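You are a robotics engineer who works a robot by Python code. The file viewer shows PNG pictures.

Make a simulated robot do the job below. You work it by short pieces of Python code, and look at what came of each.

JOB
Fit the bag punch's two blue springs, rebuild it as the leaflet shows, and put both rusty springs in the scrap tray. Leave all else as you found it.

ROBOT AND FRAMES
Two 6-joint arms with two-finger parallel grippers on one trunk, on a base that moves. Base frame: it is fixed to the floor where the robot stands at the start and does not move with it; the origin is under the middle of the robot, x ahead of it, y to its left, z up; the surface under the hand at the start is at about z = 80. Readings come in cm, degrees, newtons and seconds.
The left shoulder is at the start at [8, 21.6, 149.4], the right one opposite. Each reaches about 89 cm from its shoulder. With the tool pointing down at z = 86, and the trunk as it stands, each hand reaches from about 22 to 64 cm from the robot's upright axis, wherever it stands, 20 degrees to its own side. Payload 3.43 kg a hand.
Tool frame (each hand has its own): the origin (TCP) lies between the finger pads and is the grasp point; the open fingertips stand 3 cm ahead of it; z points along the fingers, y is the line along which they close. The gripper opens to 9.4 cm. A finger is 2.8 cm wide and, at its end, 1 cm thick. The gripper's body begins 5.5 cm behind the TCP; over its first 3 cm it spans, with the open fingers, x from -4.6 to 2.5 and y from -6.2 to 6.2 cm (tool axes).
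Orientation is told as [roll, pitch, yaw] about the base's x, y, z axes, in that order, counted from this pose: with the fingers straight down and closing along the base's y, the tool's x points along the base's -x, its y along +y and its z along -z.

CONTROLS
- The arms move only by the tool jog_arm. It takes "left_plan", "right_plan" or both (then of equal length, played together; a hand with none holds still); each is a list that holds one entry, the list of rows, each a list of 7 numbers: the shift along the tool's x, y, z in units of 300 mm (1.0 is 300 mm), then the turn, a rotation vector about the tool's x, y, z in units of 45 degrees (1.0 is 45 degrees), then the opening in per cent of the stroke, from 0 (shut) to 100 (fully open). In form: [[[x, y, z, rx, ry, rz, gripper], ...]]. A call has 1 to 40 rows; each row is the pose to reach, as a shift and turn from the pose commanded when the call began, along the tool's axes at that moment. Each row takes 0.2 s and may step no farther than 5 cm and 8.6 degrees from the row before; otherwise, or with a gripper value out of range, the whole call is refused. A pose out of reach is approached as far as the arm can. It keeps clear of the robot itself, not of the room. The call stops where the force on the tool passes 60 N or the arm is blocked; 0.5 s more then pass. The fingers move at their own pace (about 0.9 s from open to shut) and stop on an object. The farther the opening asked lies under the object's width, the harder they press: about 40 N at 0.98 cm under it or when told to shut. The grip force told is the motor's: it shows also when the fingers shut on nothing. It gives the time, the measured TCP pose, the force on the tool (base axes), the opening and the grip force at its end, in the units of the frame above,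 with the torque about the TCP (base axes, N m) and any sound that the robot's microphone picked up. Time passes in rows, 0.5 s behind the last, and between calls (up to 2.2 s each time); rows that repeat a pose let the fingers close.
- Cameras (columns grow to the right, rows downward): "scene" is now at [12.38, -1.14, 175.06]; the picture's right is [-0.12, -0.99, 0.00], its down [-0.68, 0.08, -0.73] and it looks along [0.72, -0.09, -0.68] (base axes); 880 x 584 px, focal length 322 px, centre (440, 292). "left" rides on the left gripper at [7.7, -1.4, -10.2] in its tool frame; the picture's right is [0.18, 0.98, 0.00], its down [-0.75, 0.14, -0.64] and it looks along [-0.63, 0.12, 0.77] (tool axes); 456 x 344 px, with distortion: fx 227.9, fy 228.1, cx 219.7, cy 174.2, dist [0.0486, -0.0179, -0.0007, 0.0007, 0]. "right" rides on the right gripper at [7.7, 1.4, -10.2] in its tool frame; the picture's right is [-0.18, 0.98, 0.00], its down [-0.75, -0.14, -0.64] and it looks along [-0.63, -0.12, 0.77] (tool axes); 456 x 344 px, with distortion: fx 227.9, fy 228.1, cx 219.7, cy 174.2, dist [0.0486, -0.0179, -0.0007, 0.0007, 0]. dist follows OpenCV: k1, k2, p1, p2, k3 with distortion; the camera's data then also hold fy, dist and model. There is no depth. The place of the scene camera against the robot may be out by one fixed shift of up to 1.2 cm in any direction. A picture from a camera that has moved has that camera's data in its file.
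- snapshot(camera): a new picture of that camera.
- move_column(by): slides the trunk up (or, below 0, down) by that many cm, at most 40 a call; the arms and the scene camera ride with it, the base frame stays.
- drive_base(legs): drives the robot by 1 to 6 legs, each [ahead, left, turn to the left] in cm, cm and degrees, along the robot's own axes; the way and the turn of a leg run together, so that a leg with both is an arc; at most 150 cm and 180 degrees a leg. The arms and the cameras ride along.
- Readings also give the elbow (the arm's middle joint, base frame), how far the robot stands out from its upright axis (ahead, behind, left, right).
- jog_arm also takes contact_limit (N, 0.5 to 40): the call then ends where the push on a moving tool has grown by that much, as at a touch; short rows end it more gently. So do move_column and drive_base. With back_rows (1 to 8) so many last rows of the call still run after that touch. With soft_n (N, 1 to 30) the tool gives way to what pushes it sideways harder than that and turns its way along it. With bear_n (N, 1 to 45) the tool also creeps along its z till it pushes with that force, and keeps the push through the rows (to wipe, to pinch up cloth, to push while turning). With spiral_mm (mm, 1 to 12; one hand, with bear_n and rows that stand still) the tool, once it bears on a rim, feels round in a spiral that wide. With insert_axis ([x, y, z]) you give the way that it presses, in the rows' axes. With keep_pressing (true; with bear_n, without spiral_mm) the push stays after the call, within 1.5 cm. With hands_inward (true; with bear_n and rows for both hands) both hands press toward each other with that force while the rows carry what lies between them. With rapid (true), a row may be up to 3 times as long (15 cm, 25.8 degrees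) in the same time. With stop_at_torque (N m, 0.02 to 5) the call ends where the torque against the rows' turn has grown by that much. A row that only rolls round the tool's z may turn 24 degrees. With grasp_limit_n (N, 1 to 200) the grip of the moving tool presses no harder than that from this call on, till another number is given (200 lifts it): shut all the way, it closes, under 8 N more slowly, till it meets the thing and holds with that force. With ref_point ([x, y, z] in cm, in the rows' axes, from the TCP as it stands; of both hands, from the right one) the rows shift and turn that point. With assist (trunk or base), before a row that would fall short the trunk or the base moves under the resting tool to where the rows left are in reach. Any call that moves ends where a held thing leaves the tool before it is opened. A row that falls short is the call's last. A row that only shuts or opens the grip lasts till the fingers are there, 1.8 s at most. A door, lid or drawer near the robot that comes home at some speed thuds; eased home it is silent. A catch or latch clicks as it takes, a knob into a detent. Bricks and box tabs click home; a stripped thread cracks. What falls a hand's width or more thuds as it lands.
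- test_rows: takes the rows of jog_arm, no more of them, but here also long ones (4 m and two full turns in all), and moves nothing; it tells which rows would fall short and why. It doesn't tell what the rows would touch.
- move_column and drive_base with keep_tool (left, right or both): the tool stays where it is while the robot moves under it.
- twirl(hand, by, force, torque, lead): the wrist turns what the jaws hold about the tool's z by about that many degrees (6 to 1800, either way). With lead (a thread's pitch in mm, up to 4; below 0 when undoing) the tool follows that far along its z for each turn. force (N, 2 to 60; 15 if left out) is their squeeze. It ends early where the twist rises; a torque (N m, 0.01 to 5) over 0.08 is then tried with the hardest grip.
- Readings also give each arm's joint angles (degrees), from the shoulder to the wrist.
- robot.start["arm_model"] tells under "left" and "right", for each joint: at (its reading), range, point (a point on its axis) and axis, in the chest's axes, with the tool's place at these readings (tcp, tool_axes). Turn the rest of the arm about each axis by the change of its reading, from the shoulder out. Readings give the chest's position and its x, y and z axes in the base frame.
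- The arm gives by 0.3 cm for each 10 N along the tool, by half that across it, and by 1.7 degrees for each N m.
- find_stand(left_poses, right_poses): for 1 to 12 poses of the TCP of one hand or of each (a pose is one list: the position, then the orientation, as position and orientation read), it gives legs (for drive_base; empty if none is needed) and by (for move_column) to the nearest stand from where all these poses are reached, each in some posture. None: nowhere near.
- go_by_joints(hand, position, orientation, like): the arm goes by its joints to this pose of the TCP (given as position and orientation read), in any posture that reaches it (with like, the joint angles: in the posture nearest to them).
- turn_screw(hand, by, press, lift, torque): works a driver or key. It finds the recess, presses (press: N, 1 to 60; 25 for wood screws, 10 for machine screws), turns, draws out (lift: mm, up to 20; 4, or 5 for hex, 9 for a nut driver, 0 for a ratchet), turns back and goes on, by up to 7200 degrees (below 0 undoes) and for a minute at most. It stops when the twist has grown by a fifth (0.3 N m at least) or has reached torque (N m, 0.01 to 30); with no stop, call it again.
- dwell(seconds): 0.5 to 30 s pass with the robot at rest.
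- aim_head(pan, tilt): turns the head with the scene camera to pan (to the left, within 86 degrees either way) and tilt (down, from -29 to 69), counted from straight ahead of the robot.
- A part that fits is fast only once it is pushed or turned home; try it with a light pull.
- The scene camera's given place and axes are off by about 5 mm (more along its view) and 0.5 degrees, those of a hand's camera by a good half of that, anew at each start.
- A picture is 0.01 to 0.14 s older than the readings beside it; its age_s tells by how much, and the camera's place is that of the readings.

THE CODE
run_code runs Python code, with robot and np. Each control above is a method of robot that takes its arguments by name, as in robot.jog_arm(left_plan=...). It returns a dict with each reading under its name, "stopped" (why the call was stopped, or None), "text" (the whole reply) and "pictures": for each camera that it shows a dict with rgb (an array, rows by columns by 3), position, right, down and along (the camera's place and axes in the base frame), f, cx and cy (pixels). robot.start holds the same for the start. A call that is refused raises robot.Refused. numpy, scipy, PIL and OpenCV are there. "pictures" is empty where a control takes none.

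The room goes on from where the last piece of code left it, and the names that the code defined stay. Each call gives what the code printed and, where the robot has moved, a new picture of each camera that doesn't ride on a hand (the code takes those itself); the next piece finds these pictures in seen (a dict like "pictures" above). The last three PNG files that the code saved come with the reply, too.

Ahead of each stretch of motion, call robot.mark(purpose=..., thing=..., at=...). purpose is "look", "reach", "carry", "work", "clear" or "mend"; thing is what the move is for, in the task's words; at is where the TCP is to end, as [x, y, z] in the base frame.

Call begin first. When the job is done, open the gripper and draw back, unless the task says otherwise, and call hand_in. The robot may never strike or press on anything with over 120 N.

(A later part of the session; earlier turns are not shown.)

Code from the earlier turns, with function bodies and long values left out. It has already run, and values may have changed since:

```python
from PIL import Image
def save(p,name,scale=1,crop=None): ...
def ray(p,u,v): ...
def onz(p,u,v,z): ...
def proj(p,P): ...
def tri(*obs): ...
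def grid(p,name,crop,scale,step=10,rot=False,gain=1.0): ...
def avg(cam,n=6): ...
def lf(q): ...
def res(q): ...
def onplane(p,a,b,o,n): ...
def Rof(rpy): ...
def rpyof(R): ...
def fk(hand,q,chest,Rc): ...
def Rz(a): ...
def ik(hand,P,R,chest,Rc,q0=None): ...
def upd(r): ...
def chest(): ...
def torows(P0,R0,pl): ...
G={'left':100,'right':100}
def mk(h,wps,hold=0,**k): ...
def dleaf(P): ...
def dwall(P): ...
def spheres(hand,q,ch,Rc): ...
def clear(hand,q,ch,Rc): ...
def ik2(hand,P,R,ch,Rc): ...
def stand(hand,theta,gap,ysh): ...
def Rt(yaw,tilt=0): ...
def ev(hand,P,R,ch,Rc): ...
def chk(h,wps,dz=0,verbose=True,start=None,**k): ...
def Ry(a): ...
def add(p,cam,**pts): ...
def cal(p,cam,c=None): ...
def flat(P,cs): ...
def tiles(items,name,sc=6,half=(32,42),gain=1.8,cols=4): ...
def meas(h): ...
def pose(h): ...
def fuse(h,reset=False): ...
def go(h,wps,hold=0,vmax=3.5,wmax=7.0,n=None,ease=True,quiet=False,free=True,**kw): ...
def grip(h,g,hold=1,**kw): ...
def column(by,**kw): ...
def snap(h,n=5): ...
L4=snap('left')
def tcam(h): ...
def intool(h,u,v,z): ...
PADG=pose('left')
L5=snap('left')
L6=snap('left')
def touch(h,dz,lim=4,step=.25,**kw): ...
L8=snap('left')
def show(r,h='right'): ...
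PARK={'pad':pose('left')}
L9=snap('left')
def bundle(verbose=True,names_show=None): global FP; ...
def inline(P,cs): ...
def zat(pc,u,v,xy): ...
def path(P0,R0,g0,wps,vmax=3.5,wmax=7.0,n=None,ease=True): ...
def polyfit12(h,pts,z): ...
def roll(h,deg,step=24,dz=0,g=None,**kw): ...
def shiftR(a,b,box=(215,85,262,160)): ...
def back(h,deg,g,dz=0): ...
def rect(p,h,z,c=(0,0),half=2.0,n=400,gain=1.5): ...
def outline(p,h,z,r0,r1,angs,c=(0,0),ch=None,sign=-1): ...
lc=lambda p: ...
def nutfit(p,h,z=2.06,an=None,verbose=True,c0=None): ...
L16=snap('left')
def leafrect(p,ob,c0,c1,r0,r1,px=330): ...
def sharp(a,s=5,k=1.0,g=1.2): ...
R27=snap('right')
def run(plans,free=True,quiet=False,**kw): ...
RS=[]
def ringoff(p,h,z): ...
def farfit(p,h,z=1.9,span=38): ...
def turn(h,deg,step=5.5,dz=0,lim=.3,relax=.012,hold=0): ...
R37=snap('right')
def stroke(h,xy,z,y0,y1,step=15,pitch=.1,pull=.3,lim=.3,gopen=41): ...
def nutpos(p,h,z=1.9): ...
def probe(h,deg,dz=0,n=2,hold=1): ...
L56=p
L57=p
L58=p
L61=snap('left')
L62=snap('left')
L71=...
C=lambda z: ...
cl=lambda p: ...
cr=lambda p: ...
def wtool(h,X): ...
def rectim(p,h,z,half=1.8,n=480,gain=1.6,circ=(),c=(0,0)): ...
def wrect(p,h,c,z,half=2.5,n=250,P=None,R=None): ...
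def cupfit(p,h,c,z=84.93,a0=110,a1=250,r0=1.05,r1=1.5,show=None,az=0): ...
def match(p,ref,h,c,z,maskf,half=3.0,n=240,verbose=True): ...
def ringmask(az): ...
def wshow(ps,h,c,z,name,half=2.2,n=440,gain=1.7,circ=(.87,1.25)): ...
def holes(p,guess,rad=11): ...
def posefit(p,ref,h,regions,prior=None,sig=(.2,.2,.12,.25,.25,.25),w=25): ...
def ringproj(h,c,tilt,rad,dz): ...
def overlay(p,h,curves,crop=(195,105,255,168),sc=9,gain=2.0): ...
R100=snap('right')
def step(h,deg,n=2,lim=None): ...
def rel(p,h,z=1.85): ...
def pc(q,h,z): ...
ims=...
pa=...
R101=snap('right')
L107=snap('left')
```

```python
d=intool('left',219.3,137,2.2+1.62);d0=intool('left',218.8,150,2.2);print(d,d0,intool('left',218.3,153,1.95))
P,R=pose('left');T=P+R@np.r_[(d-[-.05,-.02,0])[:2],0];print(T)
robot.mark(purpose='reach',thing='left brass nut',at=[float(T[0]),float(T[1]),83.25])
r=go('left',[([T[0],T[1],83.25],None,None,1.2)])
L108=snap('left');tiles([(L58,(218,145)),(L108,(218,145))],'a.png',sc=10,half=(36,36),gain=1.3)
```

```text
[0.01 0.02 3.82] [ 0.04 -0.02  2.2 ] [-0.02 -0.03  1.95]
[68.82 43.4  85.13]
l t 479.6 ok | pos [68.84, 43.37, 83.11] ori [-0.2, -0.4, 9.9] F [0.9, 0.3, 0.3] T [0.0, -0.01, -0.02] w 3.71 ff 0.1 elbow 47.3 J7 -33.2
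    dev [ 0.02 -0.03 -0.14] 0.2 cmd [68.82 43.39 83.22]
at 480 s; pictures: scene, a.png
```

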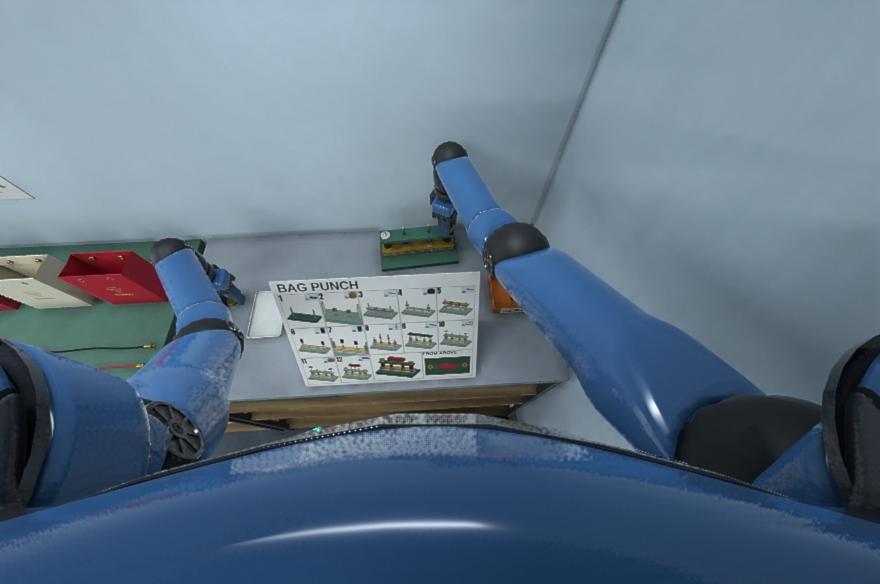

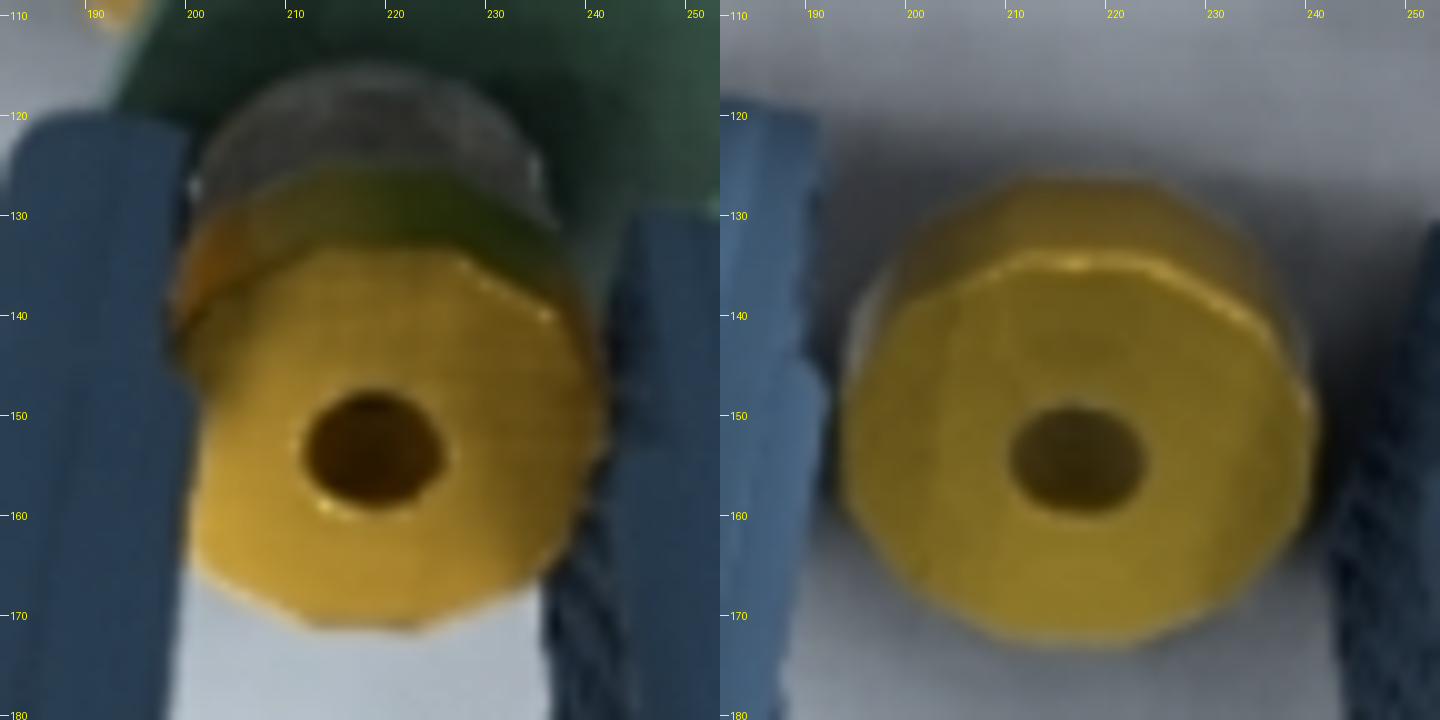

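```python
r=run({'left':[[0,-.07/30,0,0,0,0,0.]]*3},free=False)
L109=snap('left')
if 2.5<r['left_grip_width']<3:
    robot.mark(purpose='carry',thing='left brass nut: onto the left post',at=[86.15,1.22,93.1])
    r=column(4.7)
    P,R=pose('left');Pr,Rr_=pose('right');RX=Rt(118)
    wl=[([69.5,42,92.5],Rt(16),None),([75,34,98],Rt(42),None),([84,14,100],Rt(90),None),([86.15,1.8,98.3],RX,None),([86.15,1.22,96.6],RX,None,2.0),([86.15,1.22,94.7],RX,None,1.5)]
    wr=[([87,-22,99.5],Rt(60),None),([82,-31,99],Rt(55),None)]
    o1=chk('left',wl);o2=chk('right',wr);print(o1[:,1].round(1),o2[:,1].round(1))
    rl=mk('left',wl);rr=mk('right',wr);rr+=[rr[-1]]*(len(rl)-len(rr))
    if min(o1[:,1].min(),o2[:,1].min())>2.3 and max(o1[:,0].max(),o2[:,0].max())<.05:
        r=run({'left':rl,'right':rr})
        L110=snap('left');tiles([(L109,(218,140)),(L56,(218,140)),(L58,(218,140)),(L110,(218,140))],'a.png',sc=5.5,half=(36,48),gain=1.5)
        Image.fromarray(np.hstack([L58['rgb'],L110['rgb']])).resize((1824,688),Image.BICUBIC).save('b.png')
```

```text
l t 480.7 ok | pos [68.87, 43.39, 83.13] ori [-0.2, -0.4, 9.9] F [0.4, 0.1, 0.6] T [0.0, -0.03, 0.02] w 2.71 ff 40.2 elbow 47.4 J7 -33.1
    dev [ 0.03  0.07 -0.09] 0.2 cmd [68.84 43.32 83.22]
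left dev [ 0.13  0.19 -0.21]
right dev [ 0.06  0.01 -0.09]
column None [21.21, -16.04, 143.29]
left rows 20 maxerr 0.00 leaf 3.3@7 wall 3.7 elbow 52..71 J6min -105 J7 -30..122 end leaf 3.7
right rows 7 maxerr 0.00 leaf 6.9@2 wall 2.2 elbow 38..77 J6min -107 J7 -48..-45 end leaf 8.6
[9.6 9.  8.1 6.9 5.7 4.7 3.8 3.3 3.4 3.5 3.8 4.1 4.3 4.5 4.6 4.8 4.6 4.1
 3.8 3.7] [8.6 7.5 6.9 7.  7.7 8.3 8.6]
l t 486.4 ok | pos [86.2, 1.17, 94.68] ori [-0.1, -0.1, 118.0] F [-1.1, -0.6, -0.7] T [0.01, 0.0, 0.01] w 2.71 ff 39.8 elbow 52.3 J7 122.4
    dev [ 0.05 -0.05 -0.02] 0.1 cmd [86.17  1.19 94.69]
r t 486.4 ok | pos [82.16, -31.19, 99.02] ori [-0.1, -0.1, 55.4] F [-0.8, -0.2, 0.0] T [0.0, -0.01, 0.0] w 3.9 ff 0.1 elbow 77.7 J7 -48.8
    dev [ 0.16 -0.19  0.02] 0.4 cmd [ 82.08 -31.09  99.01]
at 486 s; pictures: scene, a.png, b.png
```

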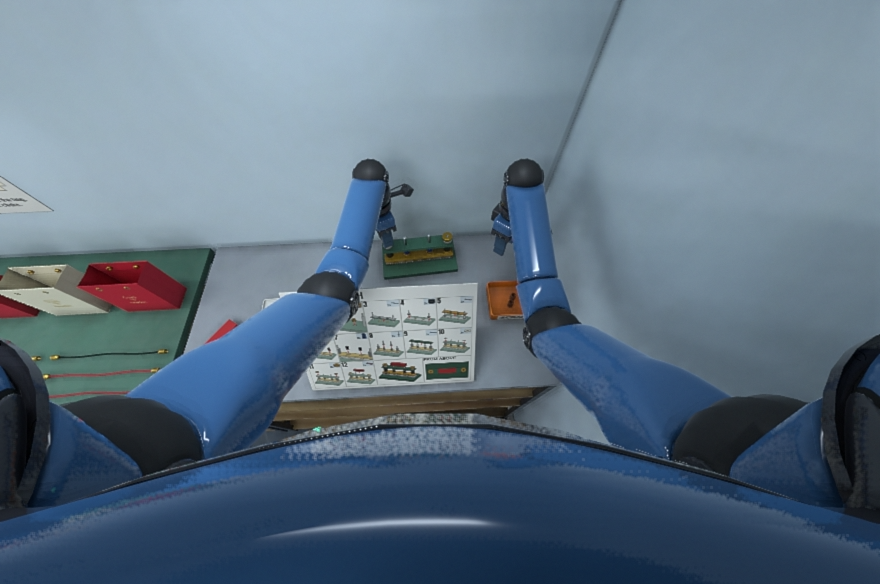

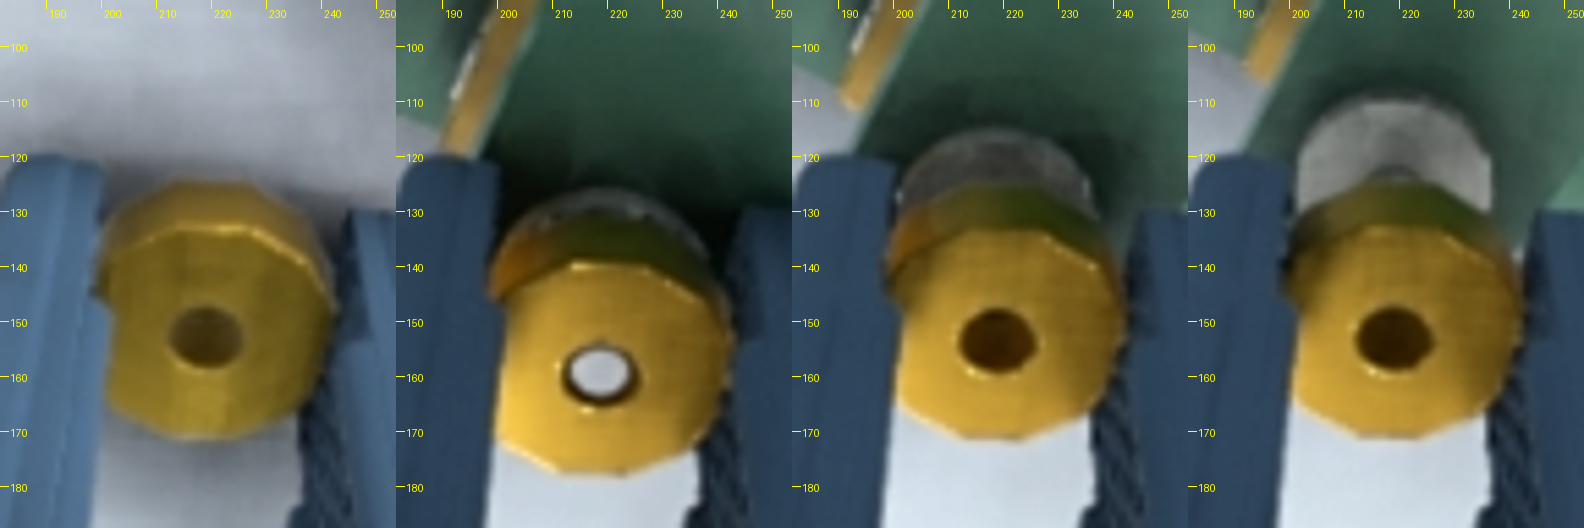

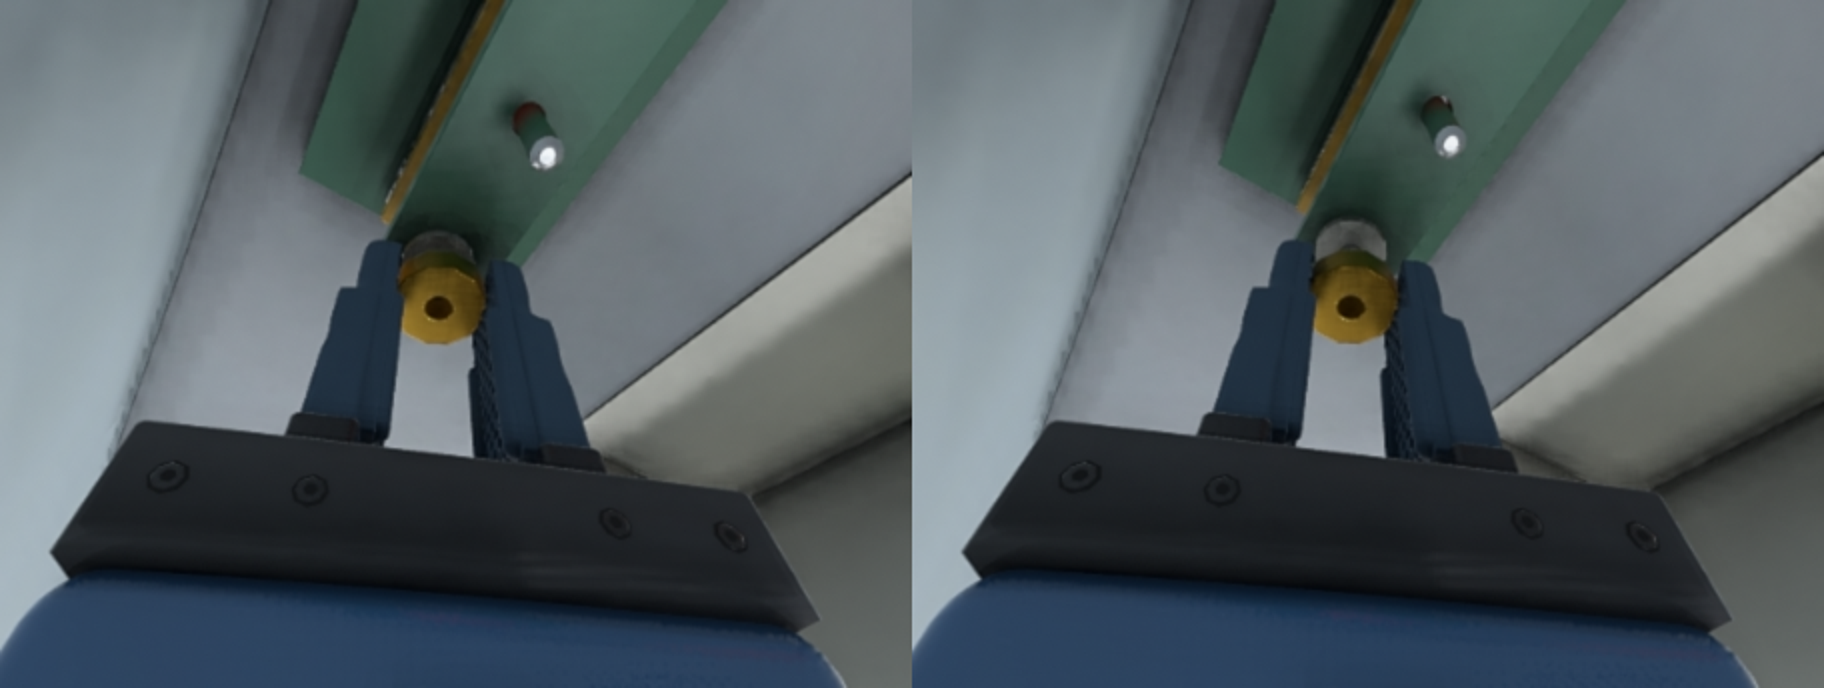

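```python
regL=[([(174,4),(183,4),(156,82),(147,82)],81.7),([(154,83),(188,100),(186,109),(151,92)],81.7),([(238,4),(245,4),(198,96),(191,96)],84.45),([(355,4),(366,4),(268,126),(258,126)],81.7),([(450,85),(452,95),(304,204),(298,197)],80.3),([(129,4),(138,4),(92,128),(83,128)],80.2)]
P,R=pose('left')
for ref in (L58,L57):
    x=posefit(L110,ref,'left',regL,sig=(.15,.15,.12,.2,.2,.2),w=12);print('tool',R.T@x[:3])
print('nut now',intool('left',218.7,153,1.97),'L58',intool('left',218.6,153.3,1.97),'L57',intool('left',218.4,154.3,1.85))
```

```text
prior [-0.01 -0.05  1.16  0.04  0.14 -0.2 ] fit [ 0.03 -0.    1.22  0.08 -0.19  0.03] sd [0.02 0.03 0.02 0.13 0.06 0.07]
tool [ 0.02 -0.03 -1.22]
prior [-0.03  0.03  1.61  0.22  0.23 -0.  ] fit [-0.05  0.03  1.62  0.54  0.05  1.42] sd [0.02 0.04 0.02 0.14 0.07 0.08]
tool [-0.05  0.03 -1.62]
nut now [-0.03 -0.01  1.97] L58 [-0.05 -0.01  1.97] L57 [-0.05 -0.02  1.85]
at 486 s; pictures: none, as the robot has not moved
```

```python
r=go('left',[([P[0],P[1],92.4],None,None)],n=9,ease=False,contact_limit=3.5)
L111=snap('left');tiles([(L58,(218,140)),(L111,(218,140))],'a.png',sc=9,half=(36,42),gain=1.4)
x=posefit(L111,L58,'left',regL,sig=(.15,.15,.12,.2,.2,.2),w=12);print('tool',R.T@x[:3])
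```

```text
l t 488.5 STOP | pos [86.15, 1.25, 93.26] ori [-0.2, -0.1, 118.0] F [-0.7, 0.6, -1.3] T [0.04, -0.03, 0.04] w 2.71 ff 39.9 elbow 49.2 J7 122.4
   >> ["stopped in row 8 (left hand): the force on the tool changed by as much as was asked; the commanded pose now lies on the row's line, as far along as the tool got"]
    dev [-0.02  0.06 -0.  ] 0.2 cmd [86.17  1.21 93.26]
prior [-0.06  0.03 -0.26  0.09  0.05 -0.2 ] fit [ 0.03  0.02 -0.32  0.14 -0.14 -0.11] sd [0.01 0.03 0.02 0.11 0.06 0.06]
tool [-0.01 -0.03  0.32]
at 489 s; pictures: scene, a.png
```

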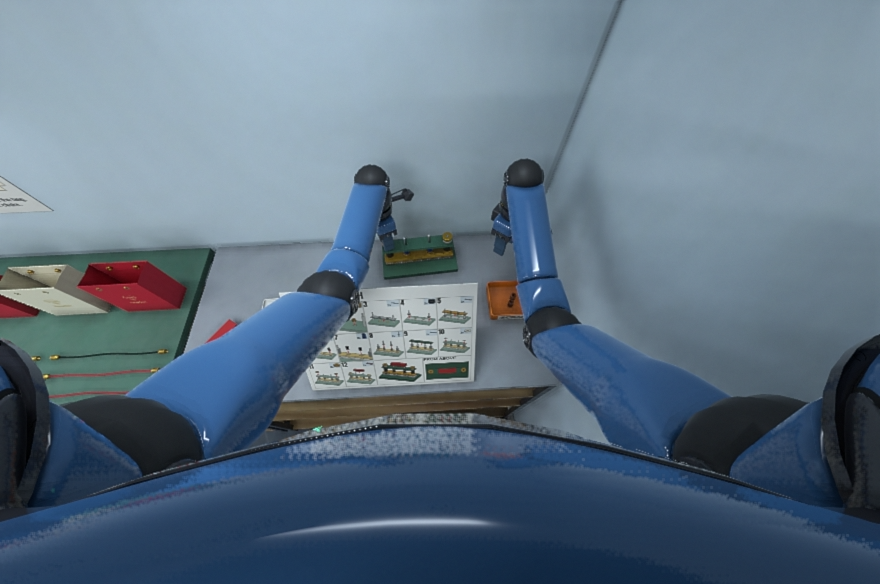

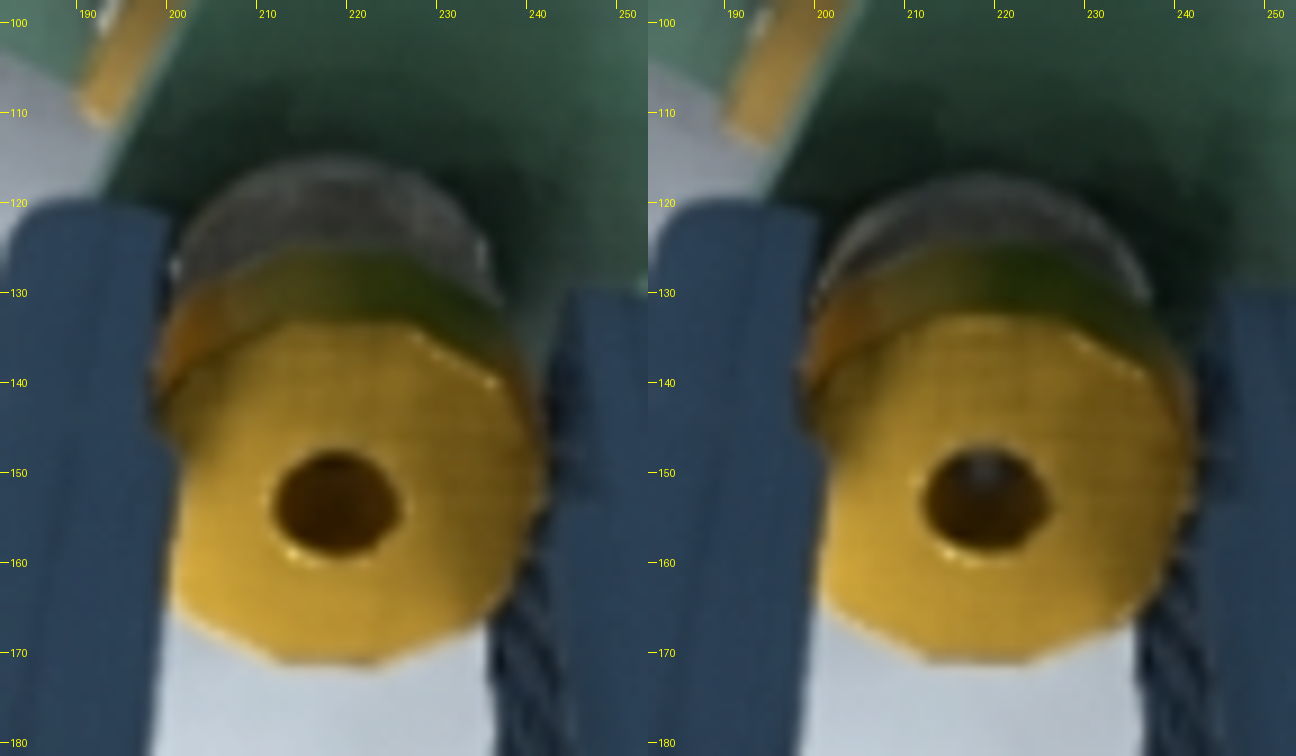

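```python
robot.mark(purpose='work',thing='left brass nut: screw it on',at=[86.16,1.22,92.65])
n=17;rows=[[0.,0.,.25/30,0,0,0,0.]]+[[0.,0.,float((.25+.085*(i+1)/n)/30),0.,0.,float(225*(i+1)/n/45),0.] for i in range(n)]
r=run({'left':rows},free=False,stop_at_torque=.3)
L112=snap('left')
if not r['stopped']:
    r=run({'left':[[0,0,-.6/30,0,0,0,0.]]*2},free=False)
tiles([(L111,(218,140)),(L112,(218,140))],'a.png',sc=9,half=(36,42),gain=1.6)
```

```text
l t 492.5 ok | pos [86.18, 1.12, 93.06] ori [0.0, -0.2, -106.8] F [-1.0, -2.8, 3.9] T [0.0, 0.05, 0.05] w 2.71 ff 39.9 elbow 47.8 J7 -102.3
    dev [ 0.01 -0.09  0.13] 0.4 cmd [86.17  1.21 92.93]
l t 492.9 ok | pos [86.18, 1.12, 93.06] ori [0.0, -0.2, -106.9] F [-0.4, -3.9, -7.5] T [-0.02, -0.1, 0.03] w 2.71 ff 40.0 elbow 49.1 J7 -102.4
    dev [ 0.01 -0.09 -0.47] 0.3 cmd [86.17  1.21 93.53]
at 493 s; pictures: scene, a.png
```

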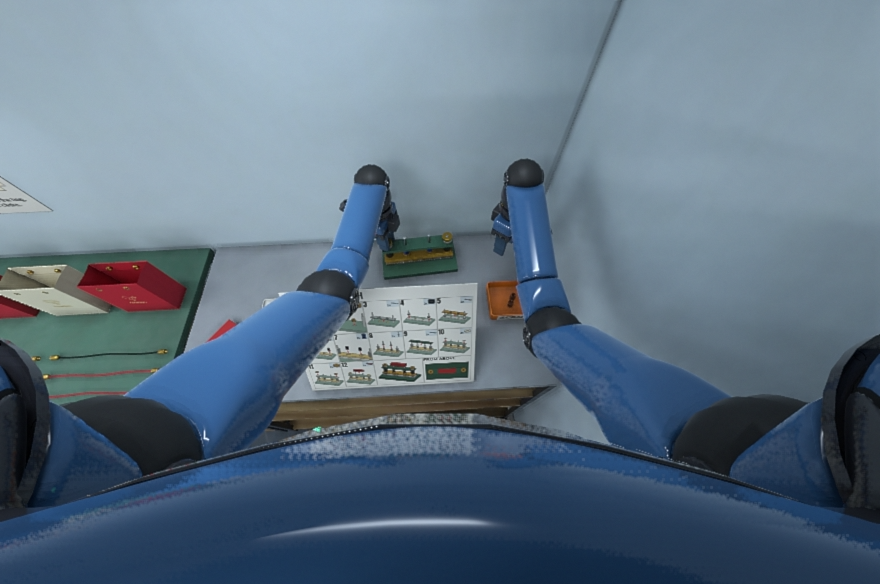

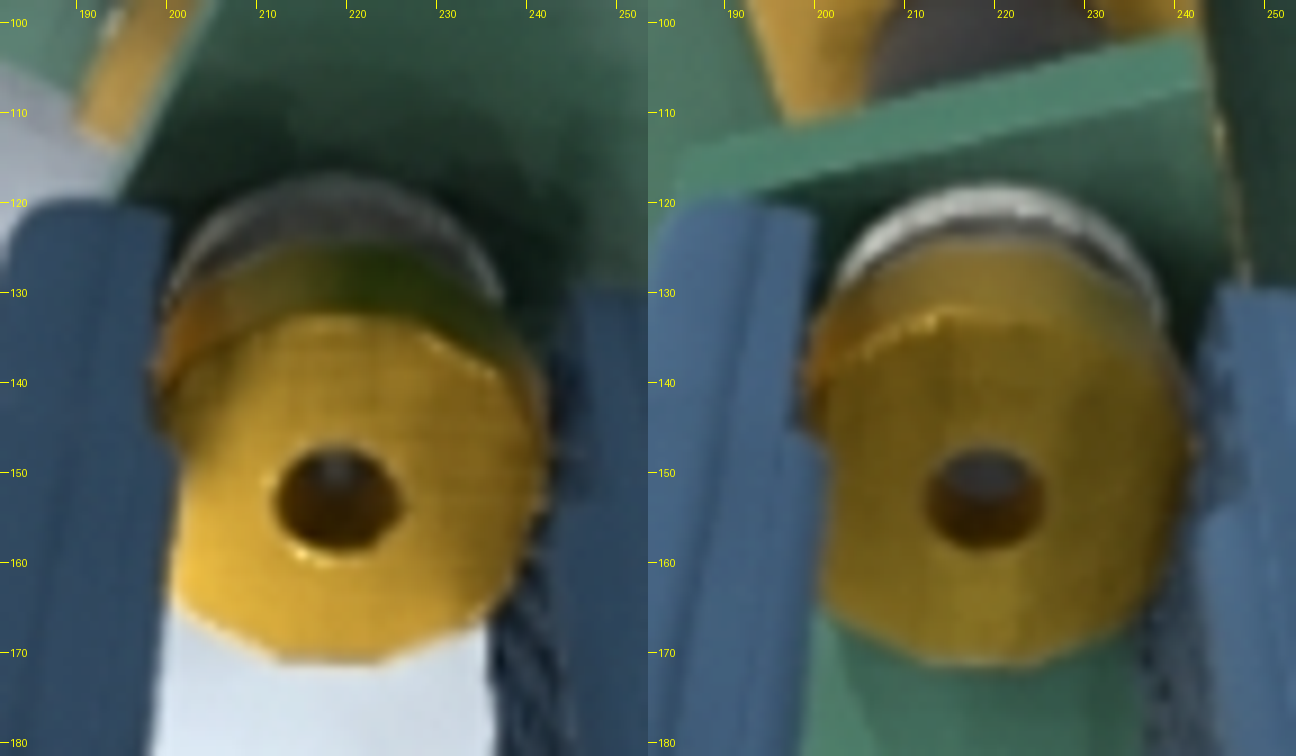

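```python
z=93.05;tot=225
for i in range(4):
    r=stroke('left',(86.16,1.18),z,118,-107,step=16.1,pitch=.135,pull=0,lim=.2)
    z-=.084;tot+=225
    if r['stopped']: break
L113=snap('left');print(tot,z,rel(L113,'left',1.9))
tiles([(L16,(218,140)),(L113,(218,140))],'a.png',sc=9,half=(36,42),gain=1.6)
```

```text
l t 500.2 ok | pos [86.14, 1.19, 92.9] ori [-0.1, -0.1, -107.1] F [-0.2, 0.3, 4.9] T [0.03, -0.03, 0.04] w 2.71 ff 40.3 elbow 47.4 J7 -102.7
    dev [-0.02  0.01 -0.07] 0.3 cmd [86.16  1.18 92.97]
l t 507.1 ok | pos [86.32, 1.32, 92.68] ori [0.2, -0.1, -107.2] F [2.9, -0.2, 1.4] T [0.02, -0.03, 0.02] w 2.71 ff 40.4 elbow 48.2 J7 -102.6
    dev [ 0.16  0.14 -0.2 ] 0.3 cmd [86.16  1.18 92.88]
l t 514.1 ok | pos [86.27, 1.22, 92.68] ori [0.0, -0.1, -107.0] F [-0.7, -0.8, 0.4] T [0.0, -0.01, 0.05] w 2.71 ff 40.0 elbow 47.3 J7 -102.5
    dev [ 0.11  0.04 -0.12] 0.2 cmd [86.16  1.18 92.8 ]
l t 521.2 ok | pos [86.14, 1.25, 92.82] ori [0.0, 0.2, -107.3] F [1.7, 0.6, 3.0] T [0.01, 0.01, 0.04] w 2.71 ff 40.1 elbow 47.5 J7 -102.6
    dev [-0.02  0.07  0.11] 0.3 cmd [86.16  1.18 92.71]
1125 92.71399999999998 (-0.009, -0.048)
at 521 s; pictures: scene, a.png
```

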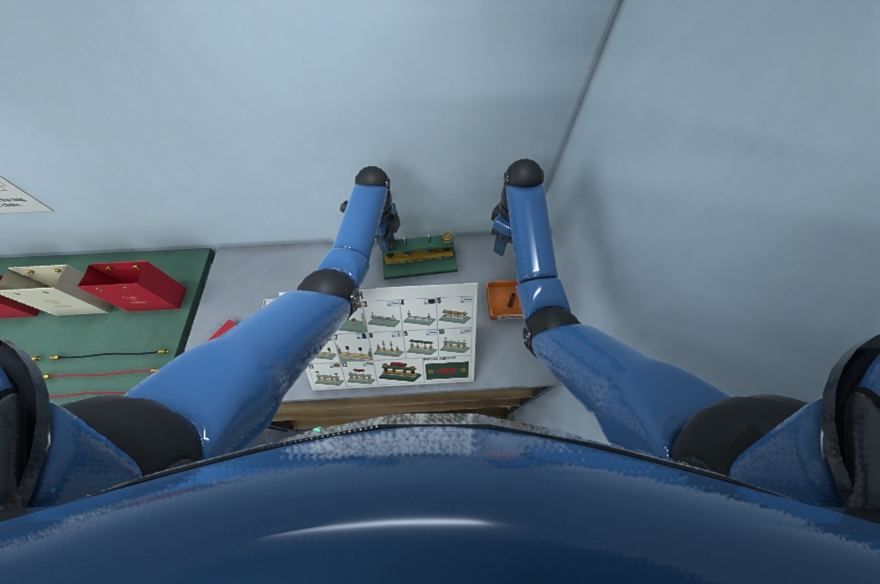

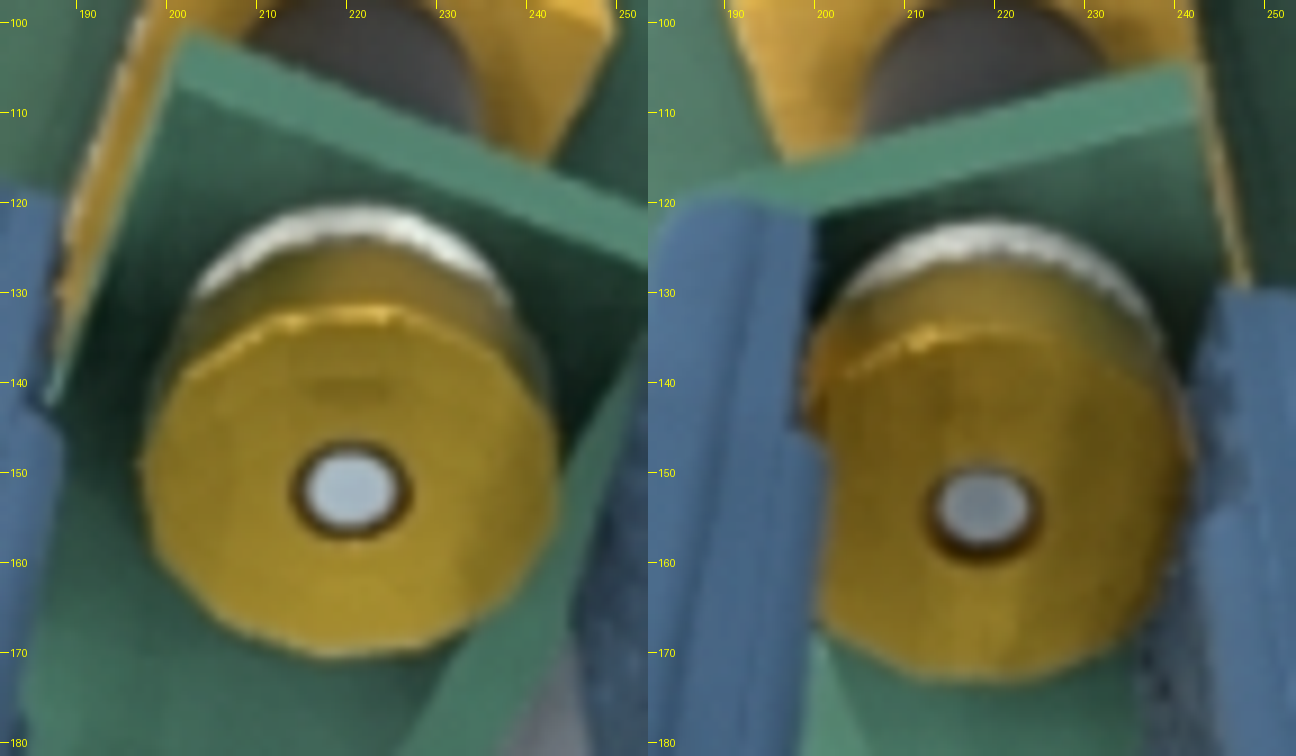

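```python
import inspect
print(pose('left')); print(meas('left')); print(PARK); print(PADG)
```

```text
(array([86.16,  1.18, 92.71]), array([[ 0.29,  0.96,  0.  ],
       [ 0.96, -0.29,  0.  ],
       [ 0.  ,  0.  , -1.  ]]))
(array([86.14,  1.25, 92.82]), array([[ 0.3 ,  0.95,  0.  ],
       [ 0.95, -0.3 ,  0.  ],
       [ 0.  , -0.  , -1.  ]]))
{'pad': (array([59.82, 46.45, 83.85]), array([[-0.87,  0.5 , -0.01],
       [ 0.5 ,  0.87, -0.  ],
       [ 0.  , -0.01, -1.  ]])), 'nutR': (array([ 86.22, -28.08,  83.48]), array([[ 0.18, -0.98,  0.  ],
       [-0.98, -0.18,  0.  ],
       [-0.  , -0.  , -1.  ]])), 'washR': (array([ 85.62, -35.01,  83.12]), array([[-0.99, -0.16,  0.  ],
       [-0.16,  0.99, -0.  ],
       [-0.  , -0.  , -1.  ]])), 'nutL': (array([68.84, 43.38, 83.52]), array([[-0.98, -0.17, -0.  ],
       [-0.17,  0.98, -0.  ],
       [ 0.  , -0.  , -1.  ]])), 'washL': (array([53.  , 38.04, 83.01]), array([[-0.16,  0.99,  0.  ],
       [ 0.99,  0.16,  0.  ],
       [-0.  ,  0.  , -1.  ]])), 'plate': (array([46.39, 39.89, 83.34]), array([[-0.16,  0.99, -0.  ],
       [ 0.99,  0.16, -0.  ],
       [ 0.  , -0.  , -1.  ]]))}
(array([87.52, -7.4 , 94.53]), array([[-0.16,  0.99, -0.  ],
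       [ 0.99,  0.16, -0.  ],
       [ 0.  , -0.  , -1.  ]]))
at 521 s; pictures: none, as the robot has not moved
```

```python
robot.mark(purpose="work", thing="left nut", at=[86.16,1.18,92.63])
r=stroke('left',(86.16,1.18),92.71,118,-107,step=10.3,pitch=.135,pull=0,lim=.25)
print(r['text'][:900])
```

```text
l t 530.1 STOP | pos [86.17, 1.15, 92.37] ori [0.1, 0.0, -81.8] F [0.5, -0.7, -0.9] T [0.03, -0.02, -0.24] w 2.71 ff 39.5 elbow 47.3 J7 -77.1
   >> ['stopped in row 20 (left hand): the torque grew by the amount asked; the commanded pose is now the measured one']
    dev [ 0.01 -0.03 -0.34] 160.2 cmd [86.17  1.15 92.37]
time_s: 530.1
left_position: [86.17, 1.15, 92.37]
left_orientation: [0.1, 0.0, -81.8]
left_ft_force: [0.5, -0.7, -0.9]
left_torque: [0.03, -0.02, -0.24]
left_grip_width: 2.71
left_finger_force: 39.5
left_joint angles: [-6.4, 40.5, 0.0, 47.3, 0.0, -87.6, -77.1]
left_elbow: [54.49, 3.57, 118.05]
right_position: [82.16, -31.09, 98.96]
right_orientation: [-0.1, -0.1, 55.4]
right_ft_force: [0.7, -0.2, 0.8]
right_torque: [0.0, 0.02, 0.0]
right_grip_width: 3.9
right_finger_force: 0.1
right_joint angles: [-4.9, 29.6, 0.0, 77.7, 0.0, -107.2, -48.8]
right_elbow: [50.82, -34.7, 113.6]
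left joints allow a turn about the tool's z of: [90.0, -240.0]
trunk travel left (down, up): [-76.4, 7.6]
robot x, y, heading: [21.12, -16.04, 2.0]
stands out: [70.7, 37.8, 37.2, 37.1]
chest position: [20.97, -16.08, 143.16]
chest axes: [[0.9995, 0.0323, -0.0004], [-0.0323, 0.9995, -0.0001], [0.0004, 0.0001, 1.0]]
hea
at 530 s; pictures: scene
```

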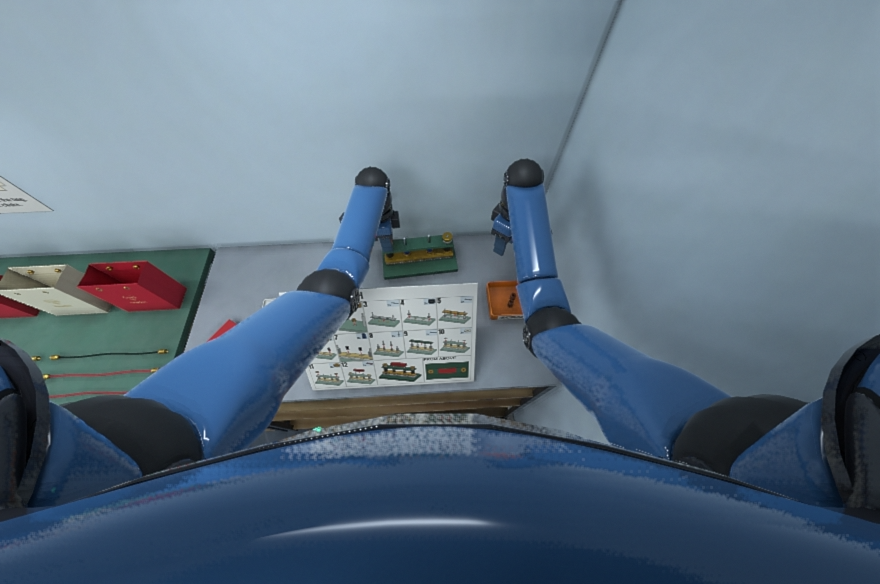

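```python
P,R=pose('left')
for y in (-100,-107,-115,-120,-125):
    print(y,end=' ');chk('left',[(P,Rt(y),None)])
```

```text
-100 left rows 5 maxerr 0.00 leaf 3.3@0 wall 3.8 elbow 45..45 J6min -86 J7 -95..-80 end leaf 3.3
-107 left rows 6 maxerr 0.00 leaf 3.3@0 wall 3.8 elbow 45..45 J6min -86 J7 -102..-80 end leaf 3.3
-115 left rows 7 maxerr 0.00 leaf 3.3@0 wall 3.8 elbow 45..46 J6min -86 J7 -110..-80 end leaf 3.3
-120 left rows 7 maxerr 0.00 leaf 3.3@0 wall 3.8 elbow 45..46 J6min -86 J7 -115..-81 end leaf 3.3
-125 left rows 8 maxerr 0.00 leaf 3.3@0 wall 3.8 elbow 45..46 J6min -86 J7 -120..-80 end leaf 3.3
at 530 s; pictures: none, as the robot has not moved
```

```python
robot.mark(purpose="work", thing="left nut", at=[86.17,1.15,92.37])
for i in range(4):
    r=step('left',-6.5)
    T=abs(r['left_torque'][2]);w=r['left_grip_width']
    if r['stopped'] or T>=.55 or w>2.78: break
```

```text
l t 531.5 ok | pos [86.17, 1.15, 92.37] ori [0.2, 0.0, -87.5] F [-0.8, -0.1, -0.2] T [0.02, 0.16, 0.24] w 2.71 ff 40.6 elbow 47.3 J7 -82.9
    dev [0. 0. 0.] 0.8 cmd [86.17  1.15 92.37]
l t 532.2 ok | pos [86.18, 1.15, 92.37] ori [-0.1, -0.1, -93.3] F [-1.5, -0.5, -0.5] T [0.01, -0.05, 0.43] w 2.71 ff 40.5 elbow 47.1 J7 -88.8
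    dev [0.01 0.   0.  ] 1.5 cmd [86.17  1.15 92.37]
l t 533.6 ok | pos [86.17, 1.15, 92.38] ori [0.0, 0.0, -100.4] F [-0.1, 1.1, -1.8] T [-0.17, -0.24, 0.24] w 2.71 ff 40.3 elbow 47.8 J7 -95.7
    dev [0.   0.   0.01] 0.9 cmd [86.17  1.15 92.37]
l t 534.3 ok | pos [86.17, 1.14, 92.38] ori [0.1, 0.0, -106.0] F [2.1, 1.7, -2.7] T [-0.02, -0.04, 0.52] w 2.71 ff 40.1 elbow 48.2 J7 -101.5
    dev [ 0.   -0.01  0.01] 1.8 cmd [86.17  1.15 92.37]
at 534 s; pictures: scene
```

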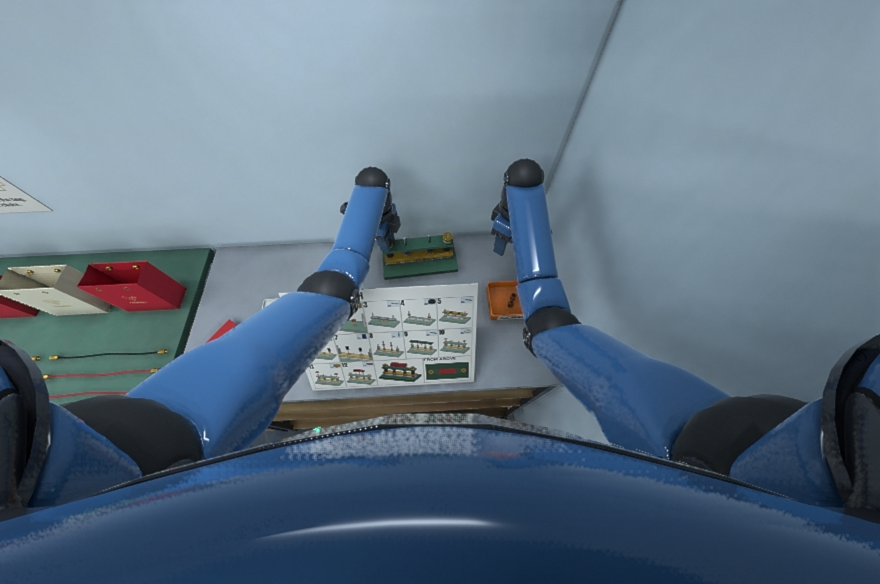

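```python
r=upd(robot.dwell(seconds=.6));print(r['left_torque'],r['left_ft_force'],r['left_orientation'],r['left_grip_width'])
```

```text
[-0.07, -0.24, 0.36] [1.9, 1.6, -3.3] [0.2, 0.0, -106.4] 2.71
at 535 s; pictures: scene
```

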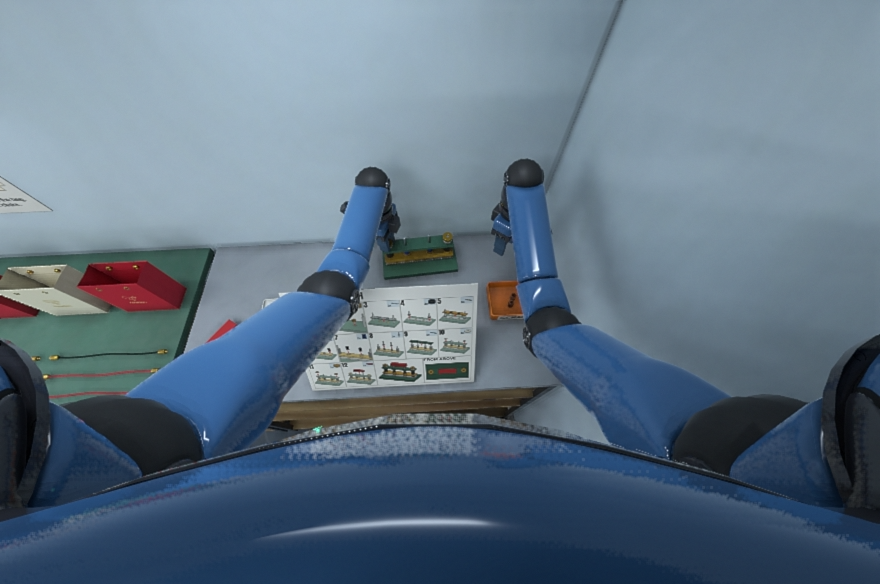

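```python
for i in range(2):
    r=step('left',-6.5)
    T=abs(r['left_torque'][2]);w=r['left_grip_width']
    if r['stopped'] or T>=.6 or w>2.78: break
```

```text
l t 535.5 ok | pos [86.16, 1.14, 92.38] ori [0.2, -0.1, -112.5] F [0.8, 1.0, -1.6] T [0.0, -0.02, 0.64] w 2.71 ff 39.7 elbow 47.9 J7 -108.0
    dev [-0.01 -0.01  0.01] 1.8 cmd [86.17  1.15 92.37]
at 535 s; pictures: scene
```

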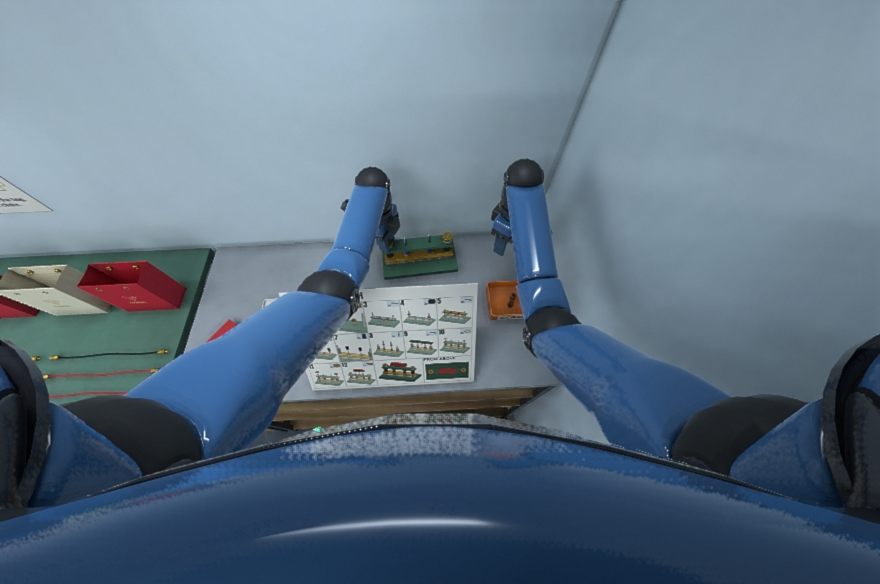

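```python
r=run({'left':[[0,0,-.4/30,0,0,-1.6/45,0.]]*2},free=False)
L80=snap('left');grid(L80,'L80.png',(0,0,456,344),2,50)
```

```text
l t 535.9 ok | pos [86.16, 1.14, 92.39] ori [0.1, -0.2, -112.4] F [1.7, -0.7, -8.1] T [-0.05, -0.05, -0.11] w 2.71 ff 39.3 elbow 48.4 J7 -107.8
    dev [-0.01 -0.01 -0.38] 0.4 cmd [86.17  1.15 92.77]
at 536 s; pictures: scene, L80.png
```

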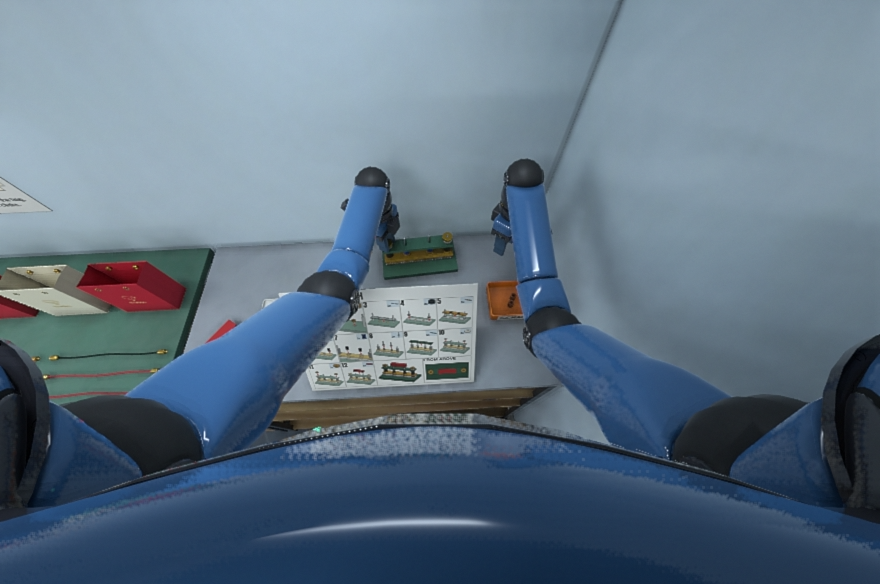

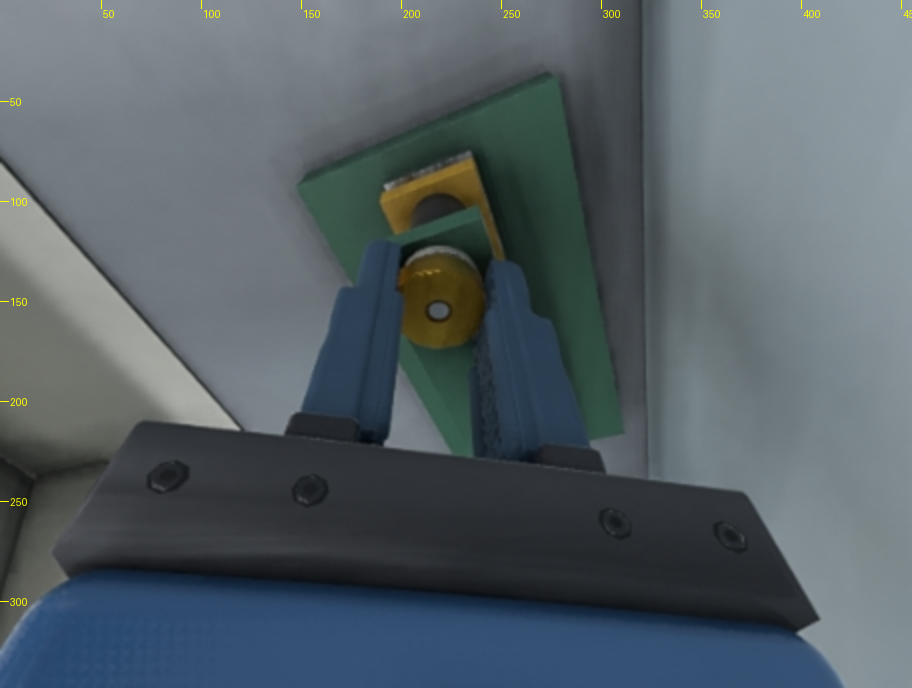

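```python
from PIL import Image
im=np.vstack([np.hstack([L4['rgb'],L5['rgb'],L6['rgb']]),np.hstack([L8['rgb'],L9['rgb'],L71['rgb']])]).clip(0,255).astype(np.uint8)
Image.fromarray(im).save('m.png')
for n_ in ('L4','L5','L6','L8','L9','L71'):
    p=globals()[n_];print(n_,p.get('tcp'),rpyof(p['R']) if 'R' in p else None, p.get('meas',[None])[0])
Pp,Rp=PARK['pad'];print(rpyof(Rp))
wp=[((86.16,1.15,96.5),None,52),((84,14,100),Rt(-90),52),((73,36,98.5),Rt(-55),52),((62,45.5,92),Rt(-32),52),((59.82,46.45,88),Rt(-30),52)]
o=chk('left',wp)
```

```text
L4 [87.52 -7.4  94.53] [ -0.15   0.   -80.75] [87.58 -7.38 94.55]
L5 [87.52 -7.4  94.53] [ -0.15   0.   -80.75] [87.56 -7.38 94.59]
L6 [87.48 -7.39 96.99] [ -0.07   0.03 -80.8 ] [87.41 -7.37 96.91]
L8 [59.82 46.45 83.85] [ -0.3   0.2 -29.9] [59.82 46.45 83.85]
L9 [59.82 46.45 83.85] [ -0.3   0.2 -29.9] [59.81 46.32 83.89]
L71 [87.59 -7.41 96.2 ] [ -0.02   0.   -80.86] [87.52 -7.42 96.19]
[ -0.3   0.2 -29.9]
left rows 20 maxerr 0.00 leaf 3.3@9 wall 3.9 elbow 52..73 J6min -105 J7 -107..-81 end leaf 13.6
at 536 s; pictures: m.png
```

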